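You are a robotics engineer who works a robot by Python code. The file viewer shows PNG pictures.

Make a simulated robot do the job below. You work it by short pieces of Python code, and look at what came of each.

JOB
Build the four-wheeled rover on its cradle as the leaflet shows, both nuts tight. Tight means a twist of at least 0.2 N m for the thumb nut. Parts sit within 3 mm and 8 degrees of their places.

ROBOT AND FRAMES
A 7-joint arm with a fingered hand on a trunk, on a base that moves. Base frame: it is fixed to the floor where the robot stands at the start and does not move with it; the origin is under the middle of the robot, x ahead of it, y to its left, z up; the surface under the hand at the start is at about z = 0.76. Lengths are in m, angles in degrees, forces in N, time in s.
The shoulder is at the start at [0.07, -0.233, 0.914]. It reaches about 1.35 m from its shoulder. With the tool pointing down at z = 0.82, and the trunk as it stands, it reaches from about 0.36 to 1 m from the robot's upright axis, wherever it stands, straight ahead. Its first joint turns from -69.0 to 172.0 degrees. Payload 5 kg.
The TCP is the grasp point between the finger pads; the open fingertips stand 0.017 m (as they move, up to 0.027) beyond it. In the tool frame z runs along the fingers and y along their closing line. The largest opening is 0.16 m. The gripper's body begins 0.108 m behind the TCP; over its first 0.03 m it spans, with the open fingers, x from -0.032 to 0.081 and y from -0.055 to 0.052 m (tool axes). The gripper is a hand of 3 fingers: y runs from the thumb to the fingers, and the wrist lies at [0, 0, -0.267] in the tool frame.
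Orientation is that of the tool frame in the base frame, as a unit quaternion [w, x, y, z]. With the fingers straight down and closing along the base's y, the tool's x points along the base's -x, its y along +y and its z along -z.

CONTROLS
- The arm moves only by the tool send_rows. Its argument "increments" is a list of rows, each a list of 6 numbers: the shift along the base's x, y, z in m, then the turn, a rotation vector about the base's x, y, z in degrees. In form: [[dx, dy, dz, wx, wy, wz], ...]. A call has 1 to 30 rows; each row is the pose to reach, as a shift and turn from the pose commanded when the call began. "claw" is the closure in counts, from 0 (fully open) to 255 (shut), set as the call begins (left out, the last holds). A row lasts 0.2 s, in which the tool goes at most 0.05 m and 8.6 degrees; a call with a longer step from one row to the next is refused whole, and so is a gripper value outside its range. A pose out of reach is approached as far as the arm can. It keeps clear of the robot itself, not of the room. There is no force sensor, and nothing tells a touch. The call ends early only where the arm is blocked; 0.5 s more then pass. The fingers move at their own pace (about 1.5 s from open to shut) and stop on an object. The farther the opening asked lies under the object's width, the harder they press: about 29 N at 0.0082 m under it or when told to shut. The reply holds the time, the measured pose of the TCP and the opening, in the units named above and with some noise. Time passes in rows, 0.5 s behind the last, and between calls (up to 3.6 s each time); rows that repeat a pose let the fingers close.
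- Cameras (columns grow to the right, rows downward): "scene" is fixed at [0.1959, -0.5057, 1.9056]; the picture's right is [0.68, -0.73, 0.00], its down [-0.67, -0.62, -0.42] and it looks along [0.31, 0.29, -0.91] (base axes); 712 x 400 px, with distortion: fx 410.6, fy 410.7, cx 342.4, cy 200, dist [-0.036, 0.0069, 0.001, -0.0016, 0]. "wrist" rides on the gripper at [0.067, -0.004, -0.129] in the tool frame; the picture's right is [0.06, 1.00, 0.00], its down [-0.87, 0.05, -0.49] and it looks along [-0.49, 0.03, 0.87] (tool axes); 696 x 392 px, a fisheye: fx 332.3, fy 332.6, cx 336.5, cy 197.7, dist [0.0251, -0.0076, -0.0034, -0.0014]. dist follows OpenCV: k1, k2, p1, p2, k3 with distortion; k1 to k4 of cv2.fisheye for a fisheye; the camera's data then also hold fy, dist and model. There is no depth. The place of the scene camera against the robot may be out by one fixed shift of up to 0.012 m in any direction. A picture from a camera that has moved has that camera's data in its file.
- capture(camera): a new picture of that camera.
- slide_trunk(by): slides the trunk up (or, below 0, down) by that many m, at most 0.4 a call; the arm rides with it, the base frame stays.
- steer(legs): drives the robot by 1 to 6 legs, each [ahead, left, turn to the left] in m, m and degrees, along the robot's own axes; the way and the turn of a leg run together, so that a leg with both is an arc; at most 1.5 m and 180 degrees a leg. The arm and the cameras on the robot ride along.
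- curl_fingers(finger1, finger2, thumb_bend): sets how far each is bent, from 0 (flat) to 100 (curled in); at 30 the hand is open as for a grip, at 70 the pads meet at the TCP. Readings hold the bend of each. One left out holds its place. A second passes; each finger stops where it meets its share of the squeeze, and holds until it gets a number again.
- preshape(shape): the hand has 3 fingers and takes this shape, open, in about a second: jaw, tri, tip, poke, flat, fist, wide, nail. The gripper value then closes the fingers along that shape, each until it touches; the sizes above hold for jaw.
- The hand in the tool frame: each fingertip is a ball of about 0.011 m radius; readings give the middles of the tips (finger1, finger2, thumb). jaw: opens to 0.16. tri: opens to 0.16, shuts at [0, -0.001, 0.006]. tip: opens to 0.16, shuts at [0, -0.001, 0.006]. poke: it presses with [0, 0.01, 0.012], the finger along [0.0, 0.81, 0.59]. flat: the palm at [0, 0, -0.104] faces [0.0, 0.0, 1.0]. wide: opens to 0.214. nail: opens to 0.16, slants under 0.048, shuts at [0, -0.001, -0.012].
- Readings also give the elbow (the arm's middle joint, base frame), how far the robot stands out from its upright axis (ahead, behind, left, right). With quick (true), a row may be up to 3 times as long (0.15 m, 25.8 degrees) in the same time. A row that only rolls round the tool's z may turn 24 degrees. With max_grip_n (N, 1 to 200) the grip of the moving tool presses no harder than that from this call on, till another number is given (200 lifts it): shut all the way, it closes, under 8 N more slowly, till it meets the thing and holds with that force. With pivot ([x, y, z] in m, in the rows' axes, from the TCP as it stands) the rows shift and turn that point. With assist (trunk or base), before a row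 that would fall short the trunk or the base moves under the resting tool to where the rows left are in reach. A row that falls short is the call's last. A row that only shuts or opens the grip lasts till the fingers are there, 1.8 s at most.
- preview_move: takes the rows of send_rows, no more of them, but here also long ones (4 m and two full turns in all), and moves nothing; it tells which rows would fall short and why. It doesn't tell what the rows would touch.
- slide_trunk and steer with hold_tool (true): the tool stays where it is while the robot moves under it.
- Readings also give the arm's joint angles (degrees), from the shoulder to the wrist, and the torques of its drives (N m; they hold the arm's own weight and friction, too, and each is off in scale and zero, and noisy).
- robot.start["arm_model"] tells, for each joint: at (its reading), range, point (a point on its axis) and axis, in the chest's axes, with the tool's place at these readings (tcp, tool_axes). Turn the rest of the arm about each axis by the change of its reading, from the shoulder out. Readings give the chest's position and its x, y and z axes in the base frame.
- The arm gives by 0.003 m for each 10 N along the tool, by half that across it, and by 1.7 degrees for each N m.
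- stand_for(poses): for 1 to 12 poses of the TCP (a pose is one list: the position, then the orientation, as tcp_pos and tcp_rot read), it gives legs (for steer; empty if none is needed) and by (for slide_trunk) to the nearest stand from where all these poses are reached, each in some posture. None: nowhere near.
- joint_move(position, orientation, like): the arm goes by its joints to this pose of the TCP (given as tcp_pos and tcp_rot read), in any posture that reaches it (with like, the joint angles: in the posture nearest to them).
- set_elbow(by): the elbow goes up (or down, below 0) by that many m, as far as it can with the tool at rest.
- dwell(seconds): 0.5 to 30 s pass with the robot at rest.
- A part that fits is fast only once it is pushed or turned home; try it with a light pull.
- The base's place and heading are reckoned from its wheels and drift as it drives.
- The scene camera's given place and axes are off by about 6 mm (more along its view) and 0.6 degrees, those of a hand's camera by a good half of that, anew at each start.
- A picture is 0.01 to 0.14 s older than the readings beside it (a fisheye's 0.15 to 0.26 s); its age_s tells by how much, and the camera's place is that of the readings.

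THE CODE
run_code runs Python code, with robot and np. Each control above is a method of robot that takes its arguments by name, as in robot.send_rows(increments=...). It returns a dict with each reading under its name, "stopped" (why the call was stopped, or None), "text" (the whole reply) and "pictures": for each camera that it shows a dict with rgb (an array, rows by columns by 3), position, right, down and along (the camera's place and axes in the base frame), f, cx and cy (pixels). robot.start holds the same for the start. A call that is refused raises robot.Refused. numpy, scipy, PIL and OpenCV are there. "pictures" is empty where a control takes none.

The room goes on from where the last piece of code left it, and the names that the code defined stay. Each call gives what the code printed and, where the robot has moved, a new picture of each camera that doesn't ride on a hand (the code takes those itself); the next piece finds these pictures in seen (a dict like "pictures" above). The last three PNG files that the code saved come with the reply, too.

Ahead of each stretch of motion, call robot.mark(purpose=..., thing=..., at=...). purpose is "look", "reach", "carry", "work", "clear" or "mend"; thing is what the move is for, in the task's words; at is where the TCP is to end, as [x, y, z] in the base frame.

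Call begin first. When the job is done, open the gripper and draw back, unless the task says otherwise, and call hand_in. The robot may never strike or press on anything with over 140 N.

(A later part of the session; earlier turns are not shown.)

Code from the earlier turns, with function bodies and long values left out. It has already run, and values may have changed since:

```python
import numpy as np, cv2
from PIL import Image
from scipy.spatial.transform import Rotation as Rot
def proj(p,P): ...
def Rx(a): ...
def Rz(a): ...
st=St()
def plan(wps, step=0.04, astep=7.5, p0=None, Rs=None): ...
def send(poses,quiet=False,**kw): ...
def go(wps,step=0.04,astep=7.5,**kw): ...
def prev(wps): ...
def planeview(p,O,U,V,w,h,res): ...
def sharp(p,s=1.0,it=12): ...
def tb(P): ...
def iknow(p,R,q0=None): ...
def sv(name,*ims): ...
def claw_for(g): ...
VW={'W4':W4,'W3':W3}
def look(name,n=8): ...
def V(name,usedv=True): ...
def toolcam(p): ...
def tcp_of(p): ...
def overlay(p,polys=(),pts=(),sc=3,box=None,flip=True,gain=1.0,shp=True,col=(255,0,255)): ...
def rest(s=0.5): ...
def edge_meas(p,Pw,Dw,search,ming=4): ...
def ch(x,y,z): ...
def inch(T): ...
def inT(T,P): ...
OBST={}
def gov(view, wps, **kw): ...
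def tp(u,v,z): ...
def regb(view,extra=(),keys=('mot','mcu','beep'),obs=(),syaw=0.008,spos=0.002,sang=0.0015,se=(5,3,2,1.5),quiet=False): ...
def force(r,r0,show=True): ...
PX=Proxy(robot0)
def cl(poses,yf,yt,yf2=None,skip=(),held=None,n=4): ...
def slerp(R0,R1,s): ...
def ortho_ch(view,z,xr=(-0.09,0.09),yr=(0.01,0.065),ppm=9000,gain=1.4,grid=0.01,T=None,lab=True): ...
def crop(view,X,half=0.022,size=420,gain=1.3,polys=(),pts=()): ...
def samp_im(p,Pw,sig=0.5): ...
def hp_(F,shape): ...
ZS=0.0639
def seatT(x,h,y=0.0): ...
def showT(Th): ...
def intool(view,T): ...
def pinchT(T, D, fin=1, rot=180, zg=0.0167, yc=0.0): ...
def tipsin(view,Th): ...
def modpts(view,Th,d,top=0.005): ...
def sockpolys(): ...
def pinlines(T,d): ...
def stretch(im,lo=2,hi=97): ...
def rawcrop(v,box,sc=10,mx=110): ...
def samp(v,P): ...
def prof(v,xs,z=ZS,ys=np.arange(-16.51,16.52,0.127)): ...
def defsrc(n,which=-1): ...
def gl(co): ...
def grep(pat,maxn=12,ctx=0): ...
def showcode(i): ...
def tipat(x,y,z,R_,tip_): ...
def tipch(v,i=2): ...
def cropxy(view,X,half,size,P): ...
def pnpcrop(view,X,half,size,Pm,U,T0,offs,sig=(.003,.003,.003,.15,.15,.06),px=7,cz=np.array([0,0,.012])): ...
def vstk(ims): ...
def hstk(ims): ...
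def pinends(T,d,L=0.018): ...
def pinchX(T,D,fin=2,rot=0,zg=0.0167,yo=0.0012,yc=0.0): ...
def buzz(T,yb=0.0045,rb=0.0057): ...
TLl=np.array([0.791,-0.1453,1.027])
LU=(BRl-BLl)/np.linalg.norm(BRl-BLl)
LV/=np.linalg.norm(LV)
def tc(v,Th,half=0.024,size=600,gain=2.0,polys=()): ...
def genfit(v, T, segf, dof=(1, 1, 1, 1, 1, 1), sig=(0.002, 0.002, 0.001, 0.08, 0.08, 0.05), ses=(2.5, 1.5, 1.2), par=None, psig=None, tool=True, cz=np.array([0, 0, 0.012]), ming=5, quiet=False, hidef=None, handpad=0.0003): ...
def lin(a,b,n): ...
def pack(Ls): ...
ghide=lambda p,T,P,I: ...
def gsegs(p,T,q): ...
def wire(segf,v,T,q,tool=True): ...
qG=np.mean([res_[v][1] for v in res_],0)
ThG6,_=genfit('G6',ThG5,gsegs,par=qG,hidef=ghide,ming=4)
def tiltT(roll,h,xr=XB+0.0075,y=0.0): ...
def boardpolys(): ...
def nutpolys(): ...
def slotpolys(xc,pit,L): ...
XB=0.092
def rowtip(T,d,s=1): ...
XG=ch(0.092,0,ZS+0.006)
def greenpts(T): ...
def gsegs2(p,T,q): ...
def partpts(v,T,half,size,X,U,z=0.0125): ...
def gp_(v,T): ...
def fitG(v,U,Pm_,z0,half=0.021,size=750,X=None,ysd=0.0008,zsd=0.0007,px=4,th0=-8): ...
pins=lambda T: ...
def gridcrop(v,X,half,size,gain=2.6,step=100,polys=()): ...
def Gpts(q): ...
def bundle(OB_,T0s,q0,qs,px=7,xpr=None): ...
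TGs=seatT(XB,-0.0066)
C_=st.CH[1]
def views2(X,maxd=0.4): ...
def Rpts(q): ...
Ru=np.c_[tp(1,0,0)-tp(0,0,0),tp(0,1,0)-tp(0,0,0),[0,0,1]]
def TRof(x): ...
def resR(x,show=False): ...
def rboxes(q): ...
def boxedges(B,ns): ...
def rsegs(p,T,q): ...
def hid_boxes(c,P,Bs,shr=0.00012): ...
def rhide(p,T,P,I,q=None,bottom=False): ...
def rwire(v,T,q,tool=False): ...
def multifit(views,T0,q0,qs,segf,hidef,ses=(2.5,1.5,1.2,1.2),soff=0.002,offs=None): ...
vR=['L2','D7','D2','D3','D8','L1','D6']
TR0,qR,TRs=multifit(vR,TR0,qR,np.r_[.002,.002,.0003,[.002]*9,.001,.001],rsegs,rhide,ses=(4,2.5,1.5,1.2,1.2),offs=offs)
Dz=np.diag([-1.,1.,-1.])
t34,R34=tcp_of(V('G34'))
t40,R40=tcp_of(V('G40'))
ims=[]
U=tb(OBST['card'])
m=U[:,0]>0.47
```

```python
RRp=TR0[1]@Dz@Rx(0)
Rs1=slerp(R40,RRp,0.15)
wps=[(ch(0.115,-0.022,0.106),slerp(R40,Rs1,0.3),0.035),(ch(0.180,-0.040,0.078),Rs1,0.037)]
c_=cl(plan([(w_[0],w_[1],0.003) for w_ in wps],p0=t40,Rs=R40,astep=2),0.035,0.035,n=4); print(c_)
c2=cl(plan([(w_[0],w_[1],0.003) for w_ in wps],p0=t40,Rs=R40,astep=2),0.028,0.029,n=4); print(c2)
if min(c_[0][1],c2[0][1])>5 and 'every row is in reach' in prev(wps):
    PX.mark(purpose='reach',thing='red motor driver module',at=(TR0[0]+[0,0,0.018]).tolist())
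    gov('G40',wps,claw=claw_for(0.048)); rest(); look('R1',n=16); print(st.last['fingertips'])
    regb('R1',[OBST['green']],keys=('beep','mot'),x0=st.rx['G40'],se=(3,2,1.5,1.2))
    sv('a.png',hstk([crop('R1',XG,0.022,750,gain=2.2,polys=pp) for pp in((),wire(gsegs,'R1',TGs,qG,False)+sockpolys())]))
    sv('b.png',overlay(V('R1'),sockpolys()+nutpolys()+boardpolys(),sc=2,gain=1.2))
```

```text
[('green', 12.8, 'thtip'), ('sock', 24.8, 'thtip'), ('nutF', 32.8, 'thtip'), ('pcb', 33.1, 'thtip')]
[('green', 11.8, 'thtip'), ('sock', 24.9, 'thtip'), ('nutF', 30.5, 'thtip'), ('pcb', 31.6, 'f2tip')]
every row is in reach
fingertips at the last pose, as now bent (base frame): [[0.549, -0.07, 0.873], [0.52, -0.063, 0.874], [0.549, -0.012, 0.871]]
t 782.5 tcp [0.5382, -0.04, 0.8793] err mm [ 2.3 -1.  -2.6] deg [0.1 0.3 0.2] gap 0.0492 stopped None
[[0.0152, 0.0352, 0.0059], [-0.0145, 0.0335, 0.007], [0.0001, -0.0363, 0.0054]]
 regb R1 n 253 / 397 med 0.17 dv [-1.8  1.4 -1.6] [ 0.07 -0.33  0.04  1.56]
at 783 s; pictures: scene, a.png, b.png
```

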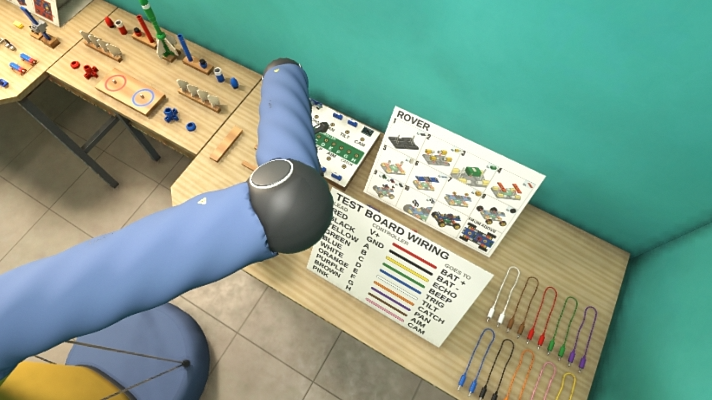

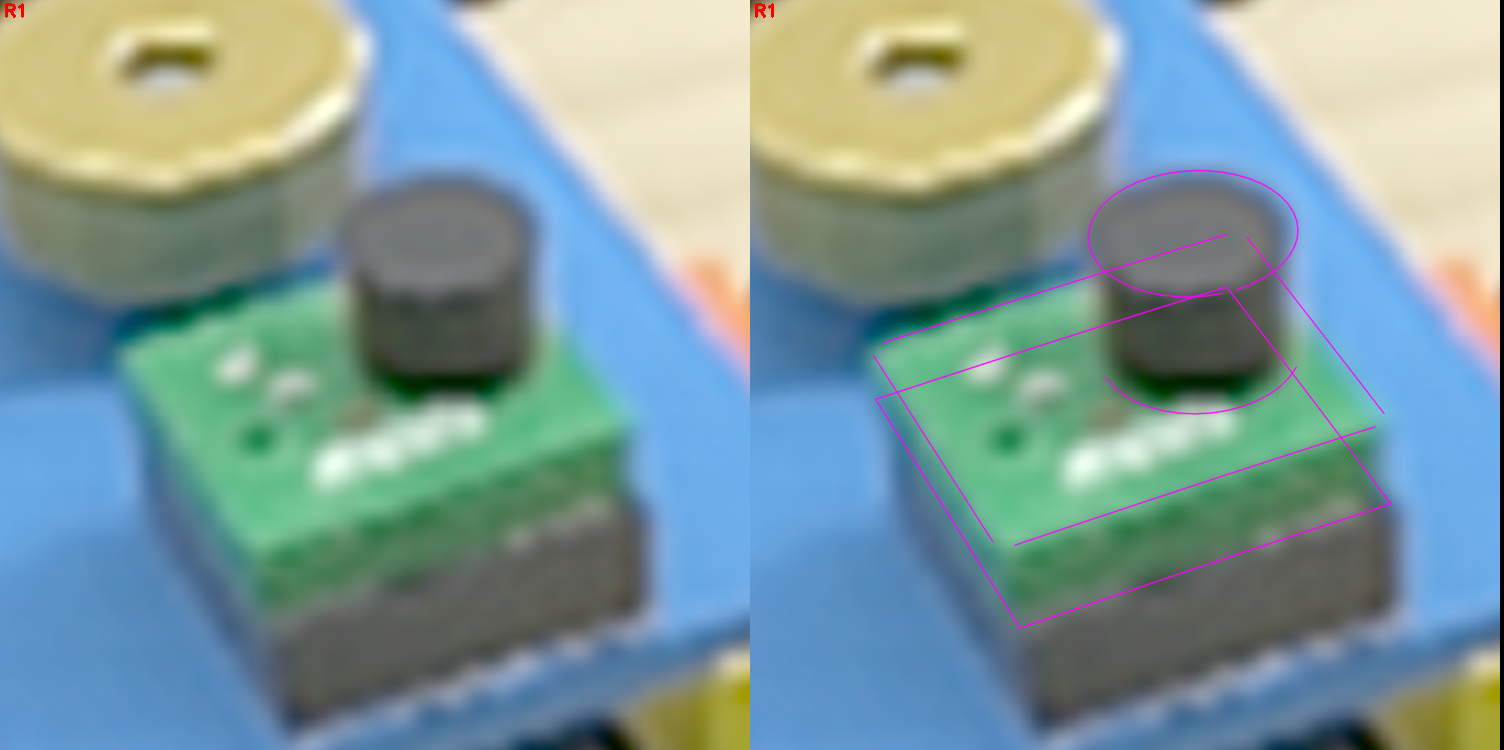

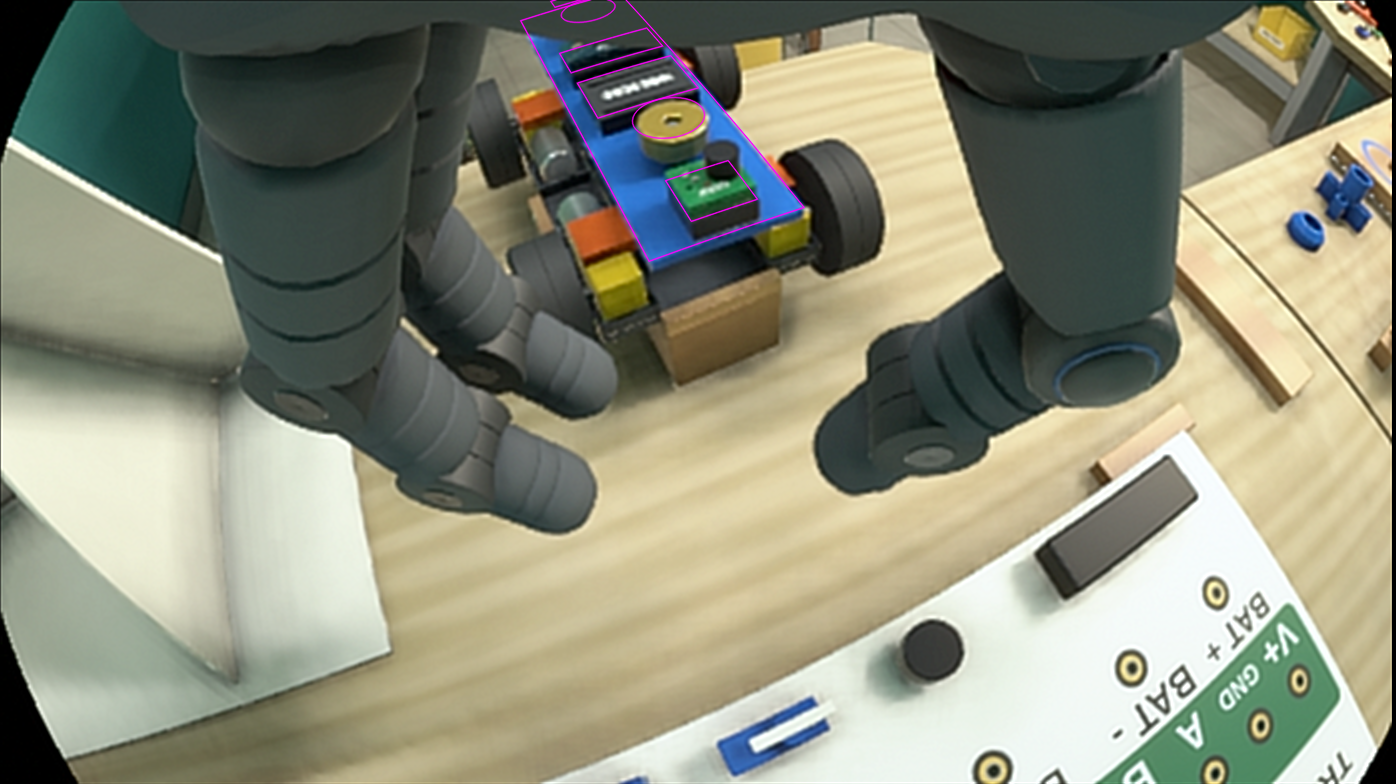

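```python
t1,R1_=tcp_of(V('R1')); print(tb(t1))
pkR=TR0[0]+TR0[1]@[0,0.0003,0.0178]
wps=[(tp(0.560,-0.235,0.882),slerp(R1_,RRp,0.35),0.045),(tp(0.565,-0.37,0.862),slerp(R1_,RRp,0.75),0.045),(pkR+Ru@[0.006,0.025,0.055],RRp,0.04),(pkR+[0,0,0.027],RRp,0.02)]
Pp=plan([(w_[0],w_[1],0.006) for w_ in wps],p0=t1,Rs=R1_,astep=2)
c_=cl(Pp,0.035,0.036,n=5); print(c_)
q_=None; ac=[]
for p_,R_ in Pp[::6]+[Pp[-1]]:
    q_,ok,a_=iknow(p_,R_,q_); ac.append((ok,a_))
print(ac,q_)
if c_[0][1]>5 and min(a for o,a in ac)>0.02 and 'every row is in reach' in prev(wps):
    gov('R1',wps); rest(); look('R2',n=12); rR0=st.last; print(st.last['fingertips'],st.last['joint angles'])
    sv('a.png',overlay(V('R2'),rwire('R2',TR0,qR),sc=2,gain=1.2))
```

```text
[ 0.51998146 -0.13920482  0.8763552 ]
[('red', 6.4, 'f1tip'), ('card', 26.5, 'f2tip'), ('table', 28.3, 'f1tip'), ('leaflet', 30.2, 'thtip'), ('testboard', 45.1, 'thtip')]
[(np.True_, np.float64(0.124)), (np.True_, np.float64(0.106)), (np.True_, np.float64(0.094)), (np.True_, np.float64(0.087)), (np.True_, np.float64(0.074)), (np.True_, np.float64(0.071)), (np.True_, np.float64(0.068)), (np.True_, np.float64(0.063)), (np.True_, np.float64(0.053)), (np.True_, np.float64(0.045)), (np.True_, np.float64(0.037)), (np.True_, np.float64(0.032))] [  85.   55. -112.   57.  -66.   12.  -99.]
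every row is in reach
fingertips at the last pose, as now bent (base frame): [[0.611, -0.414, 0.798], [0.599, -0.387, 0.797], [0.668, -0.369, 0.799]]
t 785.8 tcp [0.6315, -0.3877, 0.8088] err mm [ 1.1 -1.8 -1.5] deg [0.1 0.1 0. ] gap 0.0493 stopped None
[[0.0152, 0.0352, 0.0059], [-0.0145, 0.0335, 0.007], [0.0001, -0.0363, 0.0054]] [90.7, 54.4, -122.2, 58.4, -63.0, 15.9, -93.7]
at 786 s; pictures: scene, a.png
```

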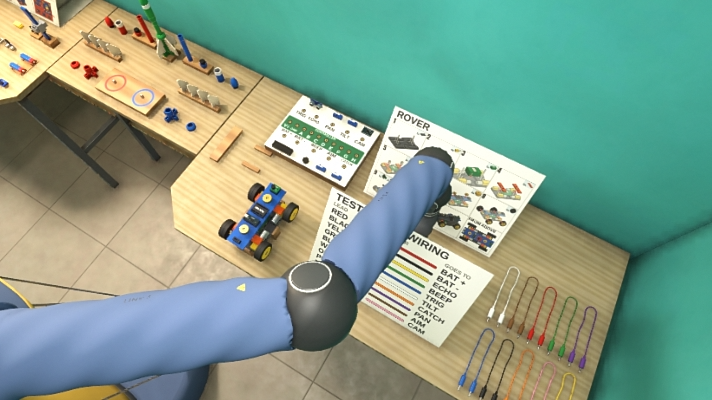

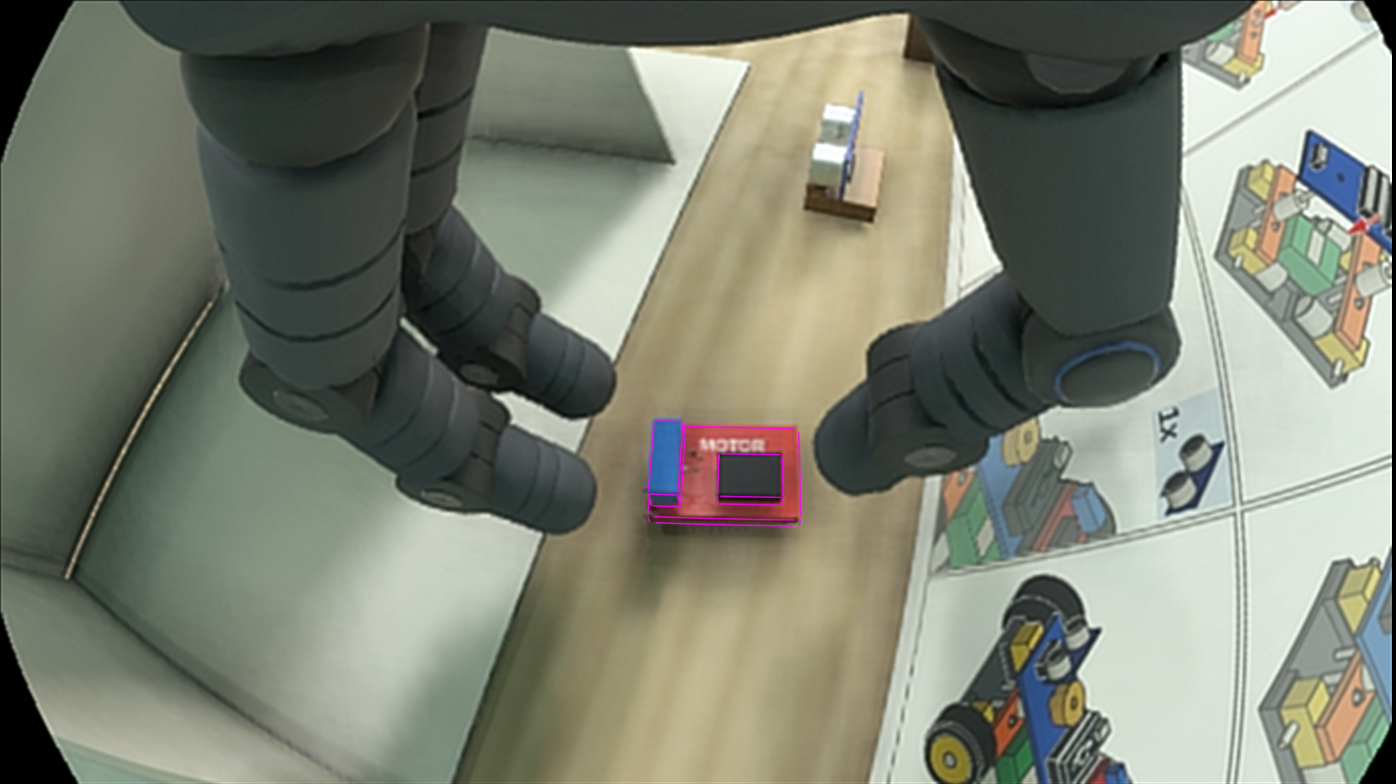

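```python
TR2,_=genfit('R2',TR0,rsegs,par=qR,tool=False,sig=(.003,.003,.003,.01,.01,.03),hidef=rhide,ses=(3,2,1.5,1.2)); print(tb(TR2[0]),np.degrees(Rot.from_matrix(Ru.T@TR2[1]).as_rotvec()))
ThR=intool('R2',TR2); tipsin('R2',ThR)
sv('a.png',hstk([crop('R2',TR2[0]+[0,0,.012],0.03,700,gain=1.8,polys=pp) for pp in((),rwire('R2',TR2,qR))]))
Ws=sharp(V('R2'),0.9,8)
Image.fromarray(planeview(Ws,TLl+LU*0.11+LV*0.17,LU,LV,0.32,0.17,0.00022)).save('b.png')
```

```text
fit R2 n 176 / 448 d [ 0.9  0.3 -0.5  1.  -1.7  4.8] sd [0.16 0.04 0.34 6.74 5.12 3.62] edges [0.02, None, None, -0.0, None, None, 0.26, None, None, None, None, None, None, None, 0.18, -0.1, None, 0.45, -0.01, None, 0.7, 0.02, -0.11, -0.56, -0.02, None, 0.1, 0.04, None, -0.45, -0.05, None, 0.41, -0.1, 0.11, -0.15]
[ 0.54447539 -0.49695209  0.75950799] [ 1.30312958e-01 -1.41420911e-02  1.04917769e+02]
  in tool [-6.8 -3.6 49.6] yaw -2.0 up [0.2 0.6]
  tips in part [[-20.5, 39.1, 44.1], [9.1, 36.4, 42.9], [-7.9, -32.9, 43.9]]
at 786 s; pictures: a.png, b.png
```

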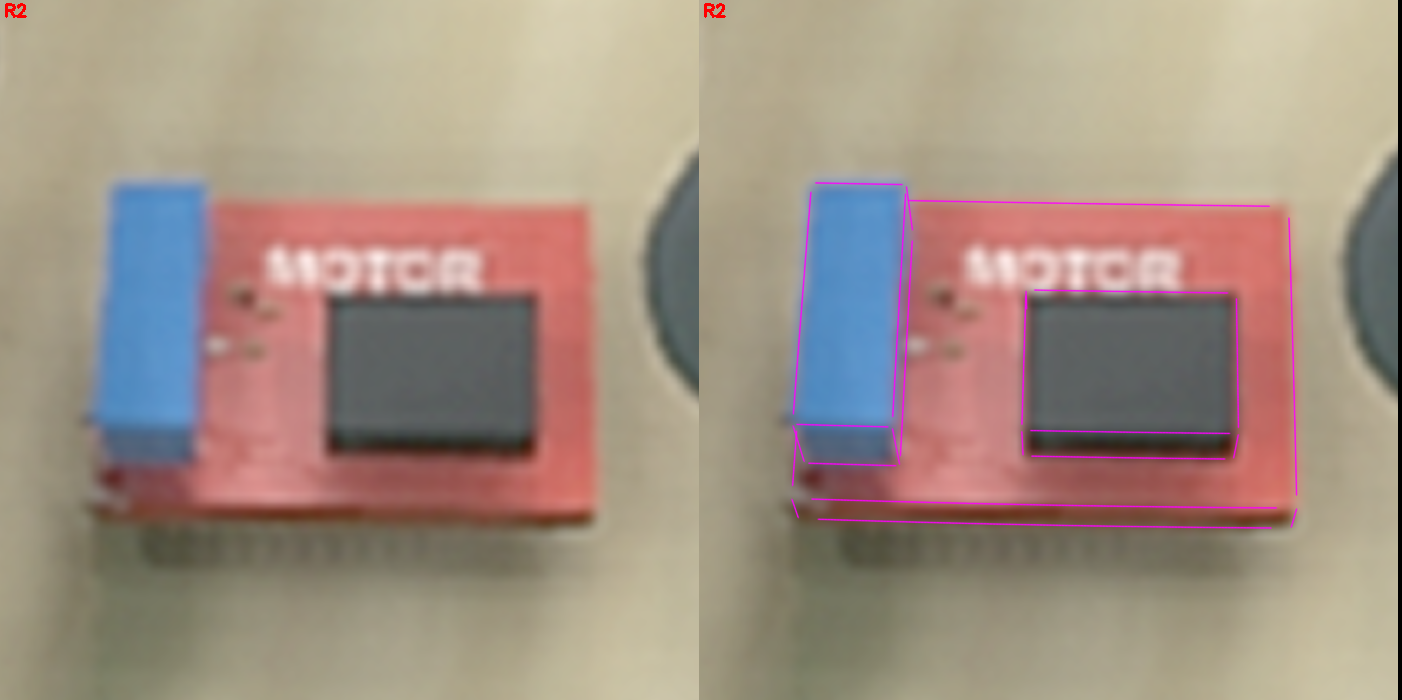

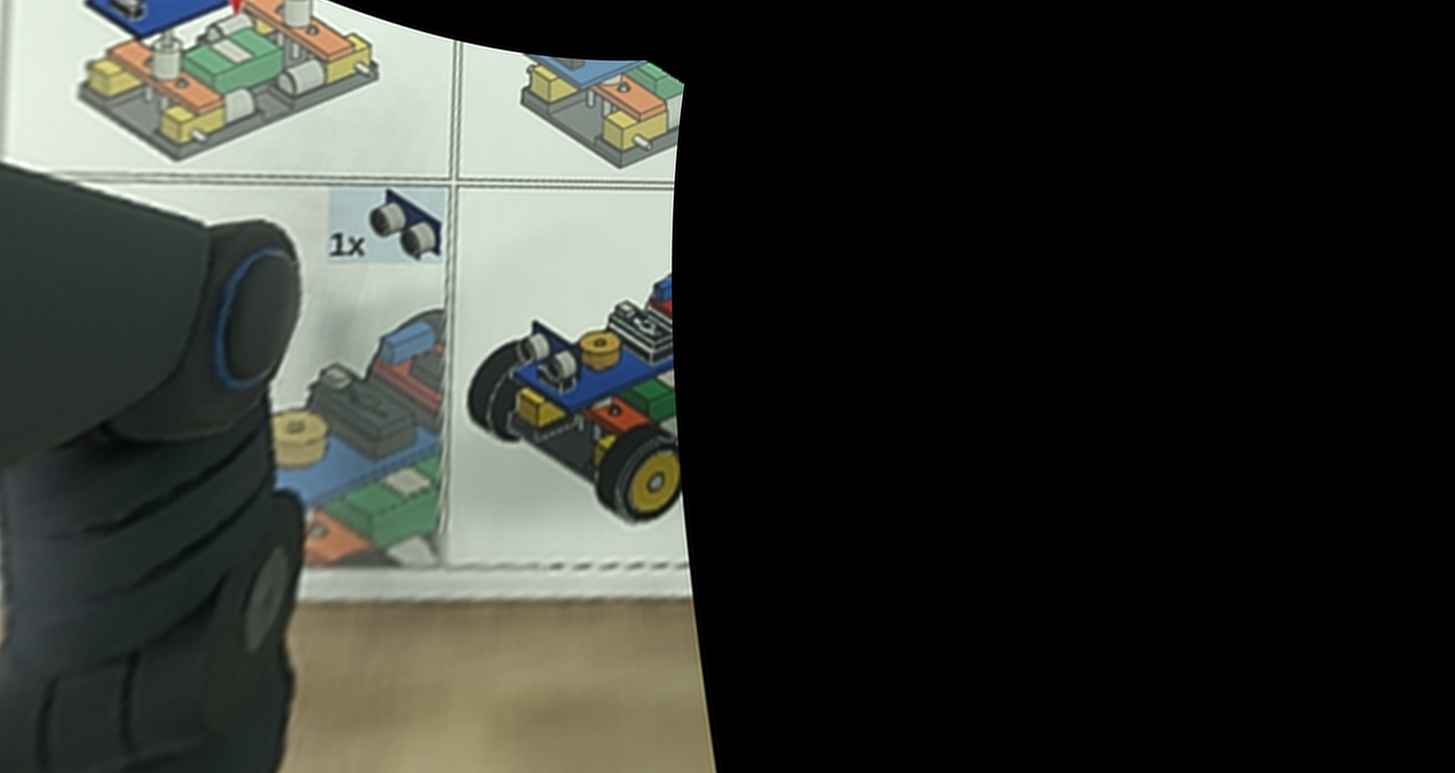

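```python
yw=np.degrees(np.arctan2(TR2[1][1,0],TR2[1][0,0])); TR2=(TR2[0],Rz(yw)); RRp=TR2[1]@Dz
pkR=TR2[0]+TR2[1]@[0,0.0003,0.0175]
wps=[(pkR+[0,0,0.019],RRp,0.008),(pkR+[0,0,0.004],RRp,0.005)]
gov('R2',wps); rest(); look('R3',n=12); rR0=st.last; print(st.last['fingertips'])
TR3,_=genfit('R3',TR2,rsegs,par=qR,tool=False,sig=(.003,.003,.003,.01,.01,.03),hidef=rhide,ses=(3,2,1.5,1.2)); print(tb(TR3[0]))
ThR=intool('R3',TR3); tipsin('R3',ThR)
sv('a.png',crop('R3',TR3[0]+[0,0,.012],0.06,1200,gain=1.6,polys=rwire('R3',TR3,qR))[250:950])
```

```text
t 787.5 tcp [0.6326, -0.3777, 0.7818] err mm [ 2.4  0.9 -0.4] deg [-0. -0. -0.] gap 0.0493 stopped None
[[0.0152, 0.0352, 0.0059], [-0.0145, 0.0335, 0.007], [0.0001, -0.0363, 0.0054]]
 fit R3 n 102 / 448 d [ -0.6  -0.8   1.4   3.   -1.6 -10.1] sd [0.15 0.04 0.28 7.09 9.16 4.1 ] edges [0.02, None, None, 0.8, None, None, 0.12, None, None, 0.82, None, None, None, None, 0.68, 0.01, None, -0.04, -0.06, None, 0.14, None, None, -0.37, -0.57, None, 0.21, None, None, -0.45, -0.03, None, -0.09, -0.11, None, -0.04]
[ 0.5453425  -0.49730209  0.76091196]
  in tool [ 4.   1.8 20.8] yaw 0.5 up [ 0.1 -0.4]
  tips in part [[-11.5, 33.4, 14.7], [18.3, 32.0, 13.6], [4.2, -37.9, 15.7]]
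at 788 s; pictures: scene, a.png
```

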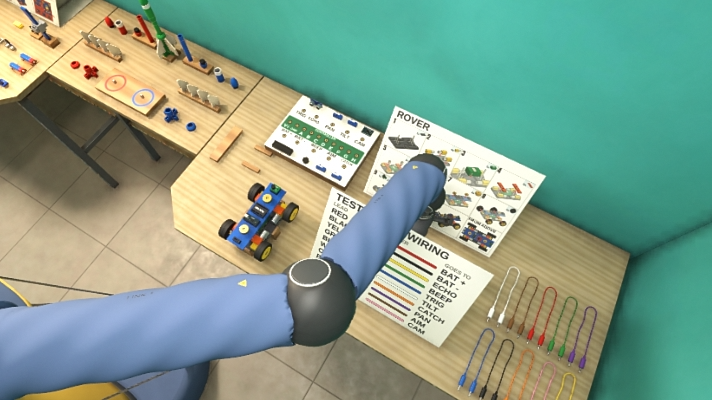

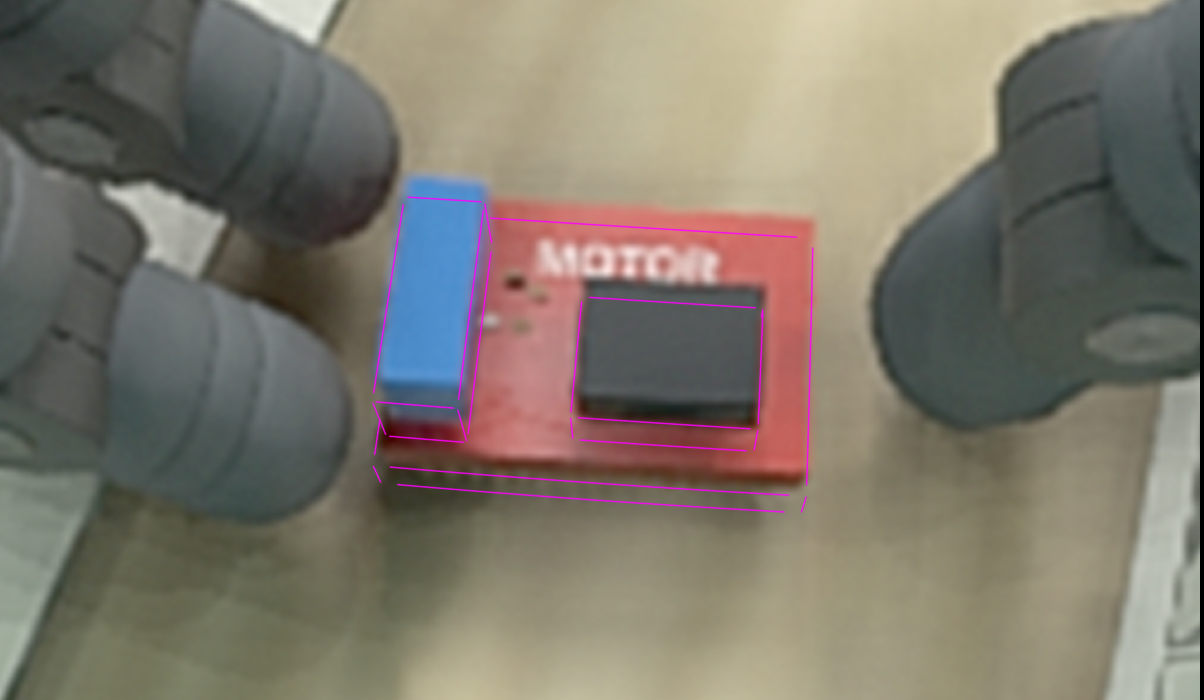

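```python
def rfit(v,T,tool=False,scan=(-3,-1.5,0,1.5,3),scany=(0,),sig=(.003,.003,.003,.01,.01,.03),ses=(2,1.5,1.2),quiet=False):
    best=None; p=toolcam(VW[v]) if tool else V(v)
    for dx in scan:
      for dy in scany:
        T_,_=genfit(v,(T[0]+T[1]@[dx/1000,dy/1000,0],T[1]),rsegs,par=qR,tool=tool,sig=sig,hidef=rhide,ses=ses,quiet=True)
        P,Dd,I=rsegs(p,T_,qR); Pw=inT(T_,P); m,nn,ok=edge_meas(p,Pw,Dd@T_[1].T,1.2,ming=5); ok&=~rhide(p,T_,P,I)
        e=((proj(p,Pw).reshape(-1,2)-m)*nn).sum(1); sc=(ok&(np.abs(e)<0.5)).sum()
        if best is None or sc>best[0]: best=(sc,T_)
    return genfit(v,best[1],rsegs,par=qR,tool=tool,sig=sig,hidef=rhide,ses=(1.2,),quiet=quiet)[0]
TR3=rfit('R3',TR3); print(tb(TR3[0])); ThR=intool('R3',TR3); tipsin('R3',ThR)
sv('a.png',crop('R3',TR3[0]+[0,0,.012],0.06,1200,gain=1.6,polys=rwire('R3',TR3,qR))[250:950])
```

```text
fit R3 n 190 / 448 d [-0.   0.   0.   2.3  1.3  1. ] sd [0.12 0.04 0.25 6.34 4.74 3.32] edges [0.2, None, None, -0.04, None, None, 0.12, None, None, -0.09, None, None, None, None, -0.48, -0.08, None, 0.69, -0.02, None, None, 0.17, -0.52, -0.46, -0.34, None, 0.04, -0.01, None, -0.61, -0.24, None, None, 0.16, -0.02, -0.2]
[ 0.54484617 -0.49544454  0.76154468]
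  in tool [ 2.1  1.8 20.2] yaw 0.1 up [-0.2 -0.8]
  tips in part [[-13.3, 33.6, 13.8], [16.5, 31.9, 12.8], [2.0, -37.9, 15.3]]
at 788 s; pictures: a.png
```

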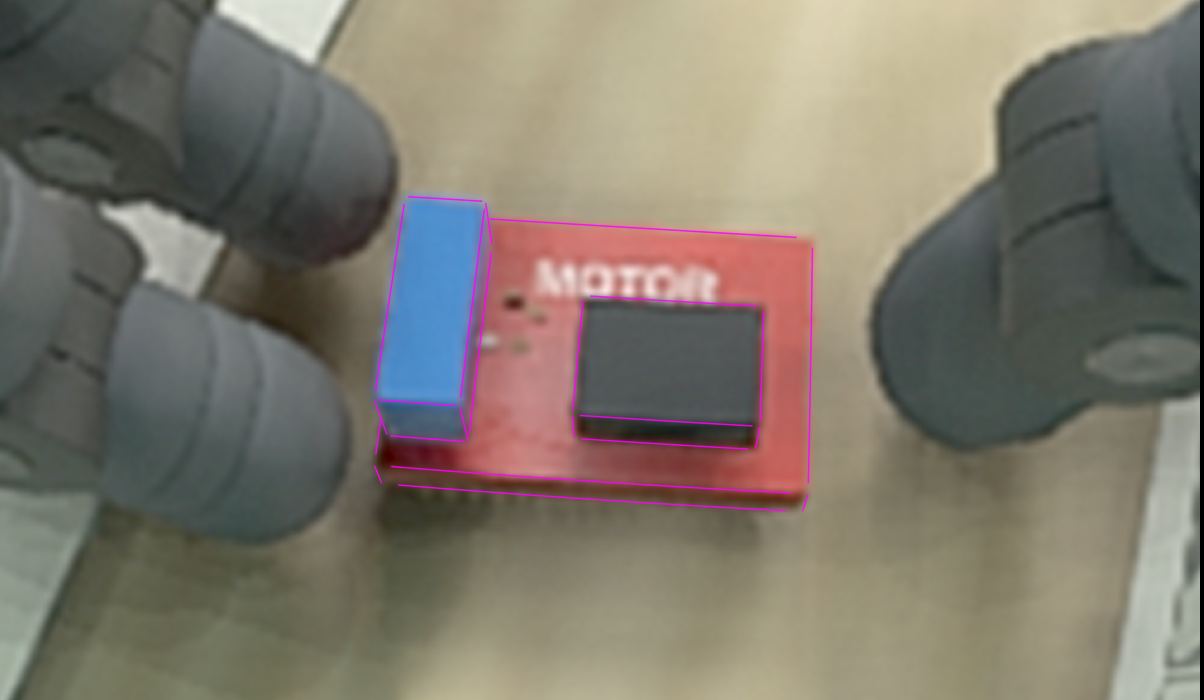

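```python
t3,R3_=tcp_of(V('R3')); p0_=st.p.copy(); d_=R3_@np.array([0.0015,0.0015,0]); d_[2]=0
go([(p0_+d_+[0,0,-0.0014],None),(p0_+d_+[0,0,-0.0027],None)]); rest(0.5); look('R4',n=10); force(st.last,rR0); print(st.last['fingertips'])
ThR4=rfit('R4',(ThR[0]-[0.0018,0.0018,0.0027],ThR[1]),tool=True); showT(ThR4); tipsin('R4',ThR4)
sv('a.png',tc('R4',ThR4,half=0.06,size=1200,gain=1.6,polys=rwire('R4',ThR4,qR,True))[250:950])
```

```text
t 788.7 tcp [0.6326, -0.3804, 0.779] err mm [ 3.1  0.2 -0.5] deg [ 0.1 -0.1 -0. ] gap 0.0493 stopped None
  F(chassis axes) [-0.2 -0.2  0.5] resid [ 0.16  0.34  0.07  0.29  0.01 -0.03  0.05]
[[0.0152, 0.0352, 0.0059], [-0.0145, 0.0335, 0.007], [0.0001, -0.0363, 0.0054]]
 fit R4 n 186 / 448 d [ 0.   0.  -0.   0.2 -0.3  0.1] sd [0.12 0.04 0.23 6.07 4.5  3.22] edges [0.04, None, None, -0.02, None, None, 0.13, None, None, -0.18, None, None, None, None, -0.8, -0.09, None, 0.25, 0.04, None, None, 0.02, -0.05, -0.21, -0.51, None, 0.05, 0.05, None, -0.98, -0.27, None, 0.05, 0.06, 0.12, 0.06]
  in tool [-0.4  0.1 18.1] yaw -0.2 up [-0.  -0.9]
  tips in part [[-15.5, 35.3, 11.6], [14.2, 33.5, 10.6], [-0.6, -36.2, 13.2]]
at 789 s; pictures: scene, a.png
```

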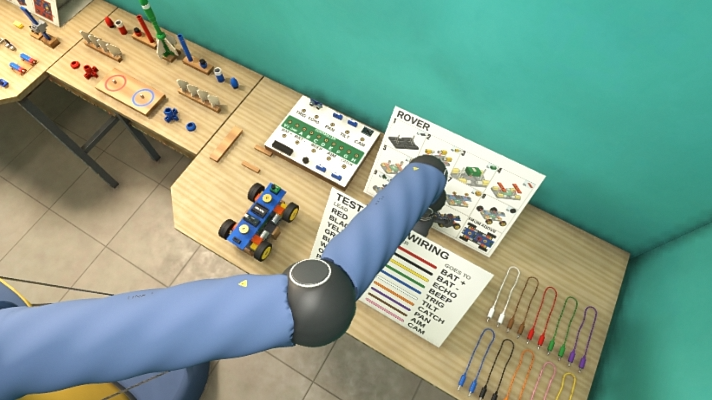

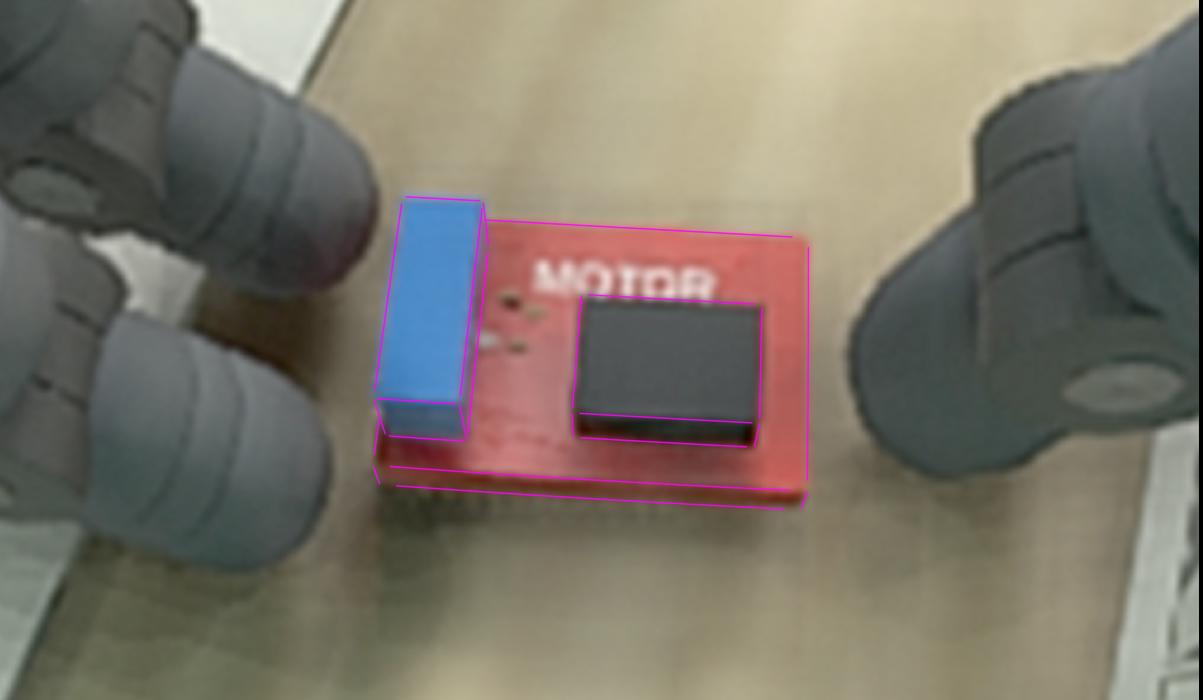

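```python
rR0=st.last; p0_=st.p.copy()
for k in range(1,5):
    go([(p0_+[0,0,-0.0009*k],None)],quiet=True); F_=force(st.last,rR0)
    if F_[2]<-1.8: break
look('R5',n=10); print(st.last['fingertips'])
ThR5=rfit('R5',(ThR4[0]-[0,0,0.0008*k],ThR4[1]),tool=True,scan=(-1,0,1)); showT(ThR5); tipsin('R5',ThR5)
sv('a.png',tc('R5',ThR5,half=0.06,size=1200,gain=1.6,polys=rwire('R5',ThR5,qR,True))[250:950])
```

```text
F(chassis axes) [ 0.3  0.3 -1.7] resid [ 0.13 -0.31 -0.31 -0.23 -0.    0.03 -0.05]
  F(chassis axes) [ 0.4 -0.2 -2.5] resid [-0.09 -0.12 -0.15 -0.29  0.    0.05 -0.06]
[[0.0152, 0.0352, 0.0059], [-0.0149, 0.0355, 0.0058], [0.0001, -0.0363, 0.0054]]
 fit R5 n 188 / 448 d [-0.   0.   0.   1.8  0.8  0.9] sd [0.12 0.04 0.24 6.04 4.63 3.26] edges [0.04, None, None, -0.08, None, None, 0.03, None, None, -0.14, None, None, None, None, -0.5, 0.02, None, 0.44, 0.07, None, 0.28, 0.06, -0.12, -0.74, -0.39, None, 0.08, 0.08, None, None, -0.29, None, -0.73, 0.15, 0.05, 0.21]
  in tool [-0.  -0.4 17.3] yaw -0.3 up [-0.2 -1.2]
  tips in part [[-15.0, 36.0, 10.5], [15.1, 36.1, 10.7], [-0.4, -35.6, 12.6]]
at 790 s; pictures: scene, a.png
```

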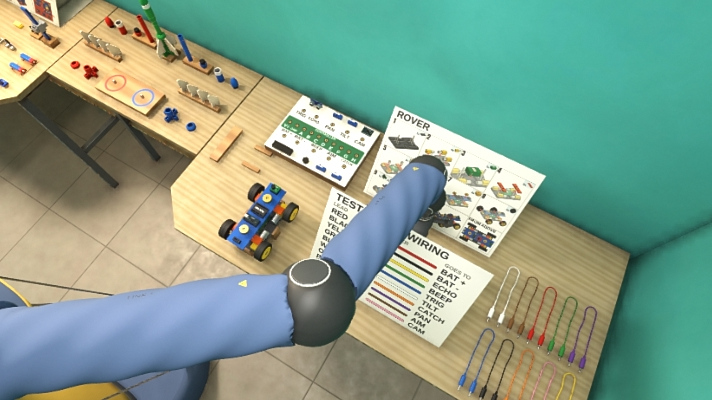

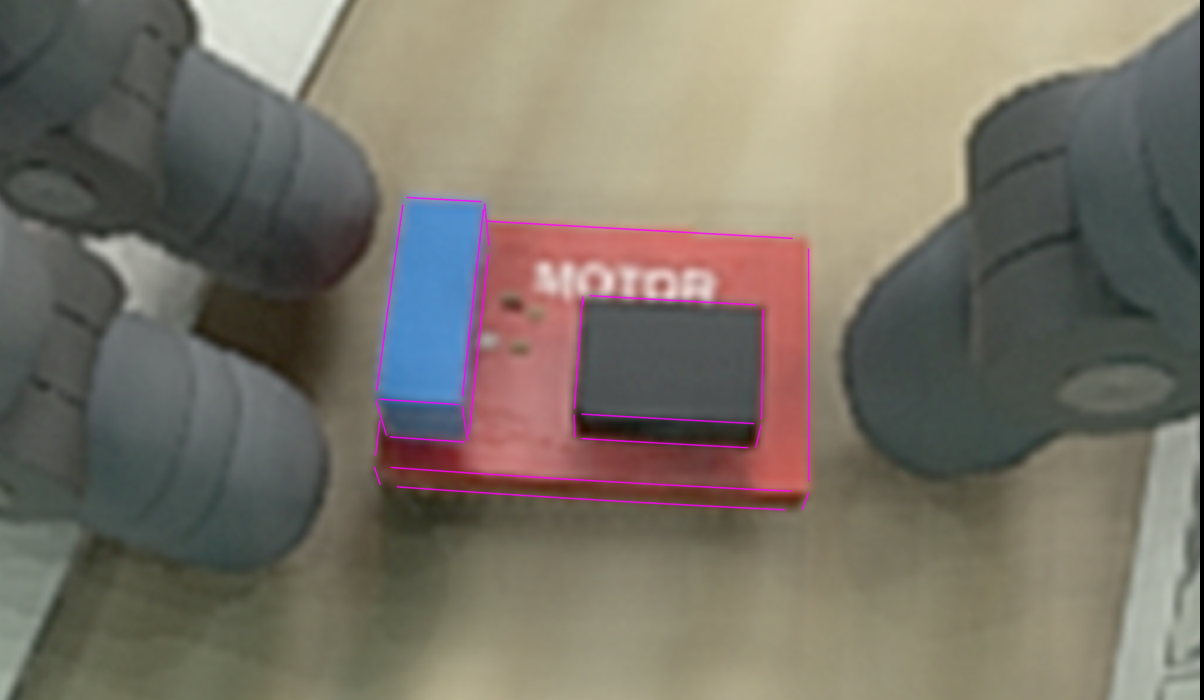

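```python
r=send([(st.p.copy(),st.R.copy())]*3,claw=claw_for(0.031),max_grip_n=16); print(r['fingertips'],r['bend']); look('R6',n=10); force(r,rR0)
ThR6=rfit('R6',ThR5,tool=True,scan=(-1.5,0,1.5),scany=(-1.5,0,1.5),sig=(.003,.003,.003,.04,.04,.04)); showT(ThR6); tipsin('R6',ThR6)
sv('a.png',tc('R6',ThR6,half=0.06,size=1200,gain=1.6,polys=rwire('R6',ThR6,qR,True))[250:950])
```

```text
t 791.5 tcp [0.6323, -0.3801, 0.7787] err mm [2.8 0.5 1. ] deg [-0. -0. -0.] gap 0.0397 stopped None
[[0.0148, 0.0292, 0.0062], [-0.0153, 0.0297, 0.0067], [0.001, -0.0299, 0.0042]] [61.0, 61.0, 60.0]
  F(chassis axes) [ 0.6 -0.1 -1.7] resid [ 0.12  0.54  0.21  0.43  0.02 -0.04  0.03]
 fit R6 n 165 / 448 d [-0.  -0.   0.  -2.5  0.1 -1.4] sd [0.14 0.06 0.26 9.24 5.01 4.31] edges [-0.03, None, None, -0.02, None, None, None, None, None, -0.03, None, None, None, None, None, 0.01, None, 0.16, 0.07, None, 0.42, 0.14, -0.06, -1.01, -0.23, None, 0.09, 0.09, None, None, -0.19, None, 0.56, -0.03, 0.13, -0.07]
  in tool [-0.5  0.5 16.1] yaw 1.6 up [-0.3 -1.1]
  tips in part [[-16.2, 28.4, 9.3], [13.9, 29.7, 9.0], [-0.8, -30.2, 12.5]]
at 792 s; pictures: scene, a.png
```

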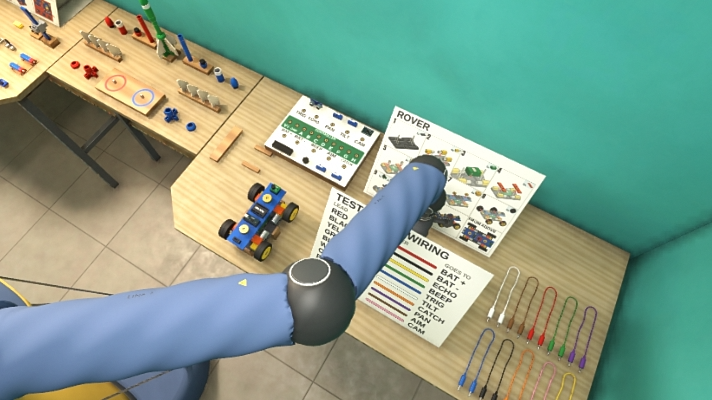

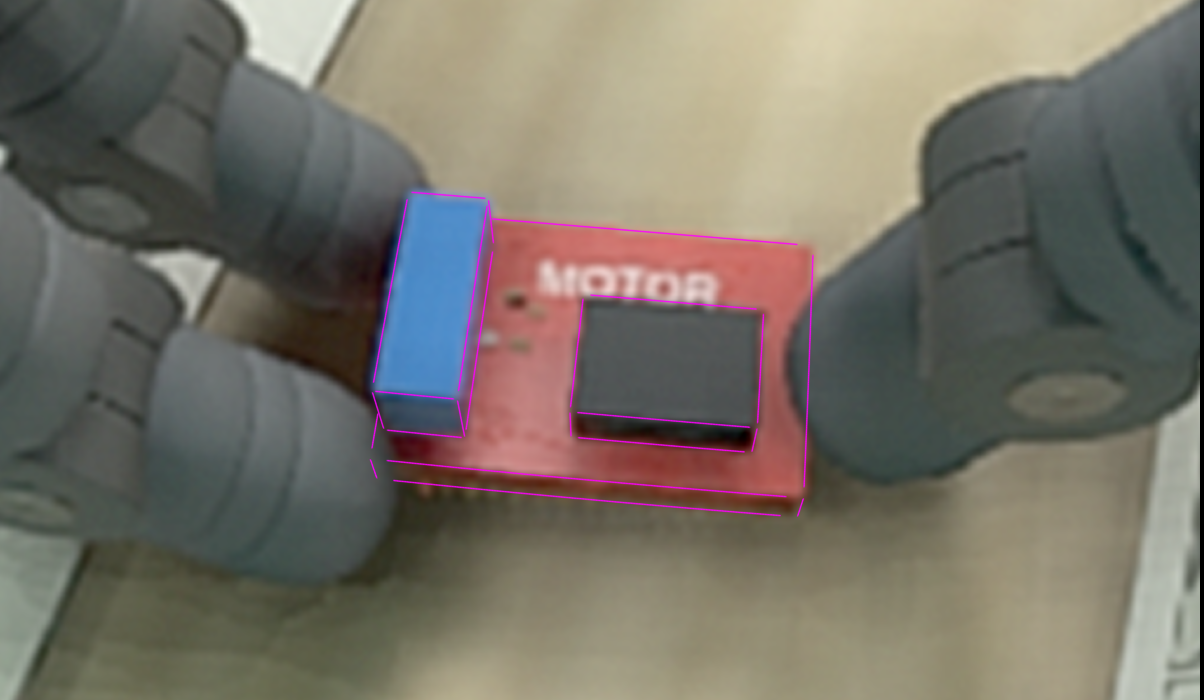

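```python
PX.mark(purpose='carry',thing='red motor driver module to the MOTOR socket',at=ch(0.0162,0,0.085).tolist())
go([(st.p+[0,0,0.003],None,0.001),(st.p+[0,0,0.007],None,0.002)]); look('R7',n=8); print(st.last['fingertips'],st.last['clock'])
ThR7=rfit('R7',ThR6,tool=True,scan=(-1,0,1),sig=(.003,.003,.003,.04,.04,.04)); showT(ThR7); tipsin('R7',ThR7)
rest(1.5); look('R8',n=12); print(st.last['fingertips'],st.last['clock'])
ThR8=rfit('R8',ThR7,tool=True,scan=(-1,0,1),sig=(.003,.003,.003,.04,.04,.04)); showT(ThR8); tipsin('R8',ThR8)
sv('a.png',hstk([tc(v,ThR6,half=0.035,size=750,gain=1.6,polys=rwire(v,ThR6,qR,True)) for v in('R7','R8')]))
```

```text
t 792.9 tcp [0.6322, -0.3815, 0.7825] err mm [ 2.7 -0.9 -2.2] deg [ 0.1 -0.1 -0. ] gap 0.0382 stopped None
[[0.0148, 0.0292, 0.0062], [-0.0153, 0.0297, 0.0067], [0.001, -0.0299, 0.0042]] 792.9
 fit R7 n 181 / 448 d [ 0.   0.  -0.   1.9 -0.2  0.7] sd [0.14 0.05 0.27 8.75 5.2  3.93] edges [0.06, None, None, -0.02, None, None, None, None, None, -0.12, None, None, None, None, -0.48, -0.2, None, 0.46, 0.0, None, 0.2, 0.1, -0.09, -0.62, -0.14, None, 0.15, 0.14, None, -0.7, -0.16, None, -0.43, 0.04, 0.13, -0.14]
  in tool [-0.8  0.6 17.2] yaw 2.0 up [ 0.  -2.7]
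  tips in part [[-16.6, 28.6, 9.7], [13.5, 30.1, 9.2], [-0.8, -29.9, 14.4]]
[[0.0148, 0.0292, 0.0062], [-0.0153, 0.0297, 0.0067], [0.001, -0.0299, 0.0042]] 794.4
 fit R8 n 179 / 448 d [ 0.  -0.  -0.  -0.2 -0.  -0.1] sd [0.14 0.06 0.28 8.67 5.27 3.87] edges [0.1, None, None, -0.02, None, None, None, None, None, -0.08, None, None, None, None, -0.42, -0.17, None, 0.49, -0.02, None, 0.23, 0.09, -0.13, -0.55, -0.12, None, 0.13, 0.13, None, -0.66, -0.14, None, -0.45, 0.06, 0.13, -0.09]
  in tool [-0.8  0.6 17.3] yaw 2.0 up [ 0.  -2.6]
  tips in part [[-16.6, 28.5, 9.8], [13.4, 30.1, 9.2], [-0.8, -29.9, 14.5]]
at 794 s; pictures: scene, a.png
```

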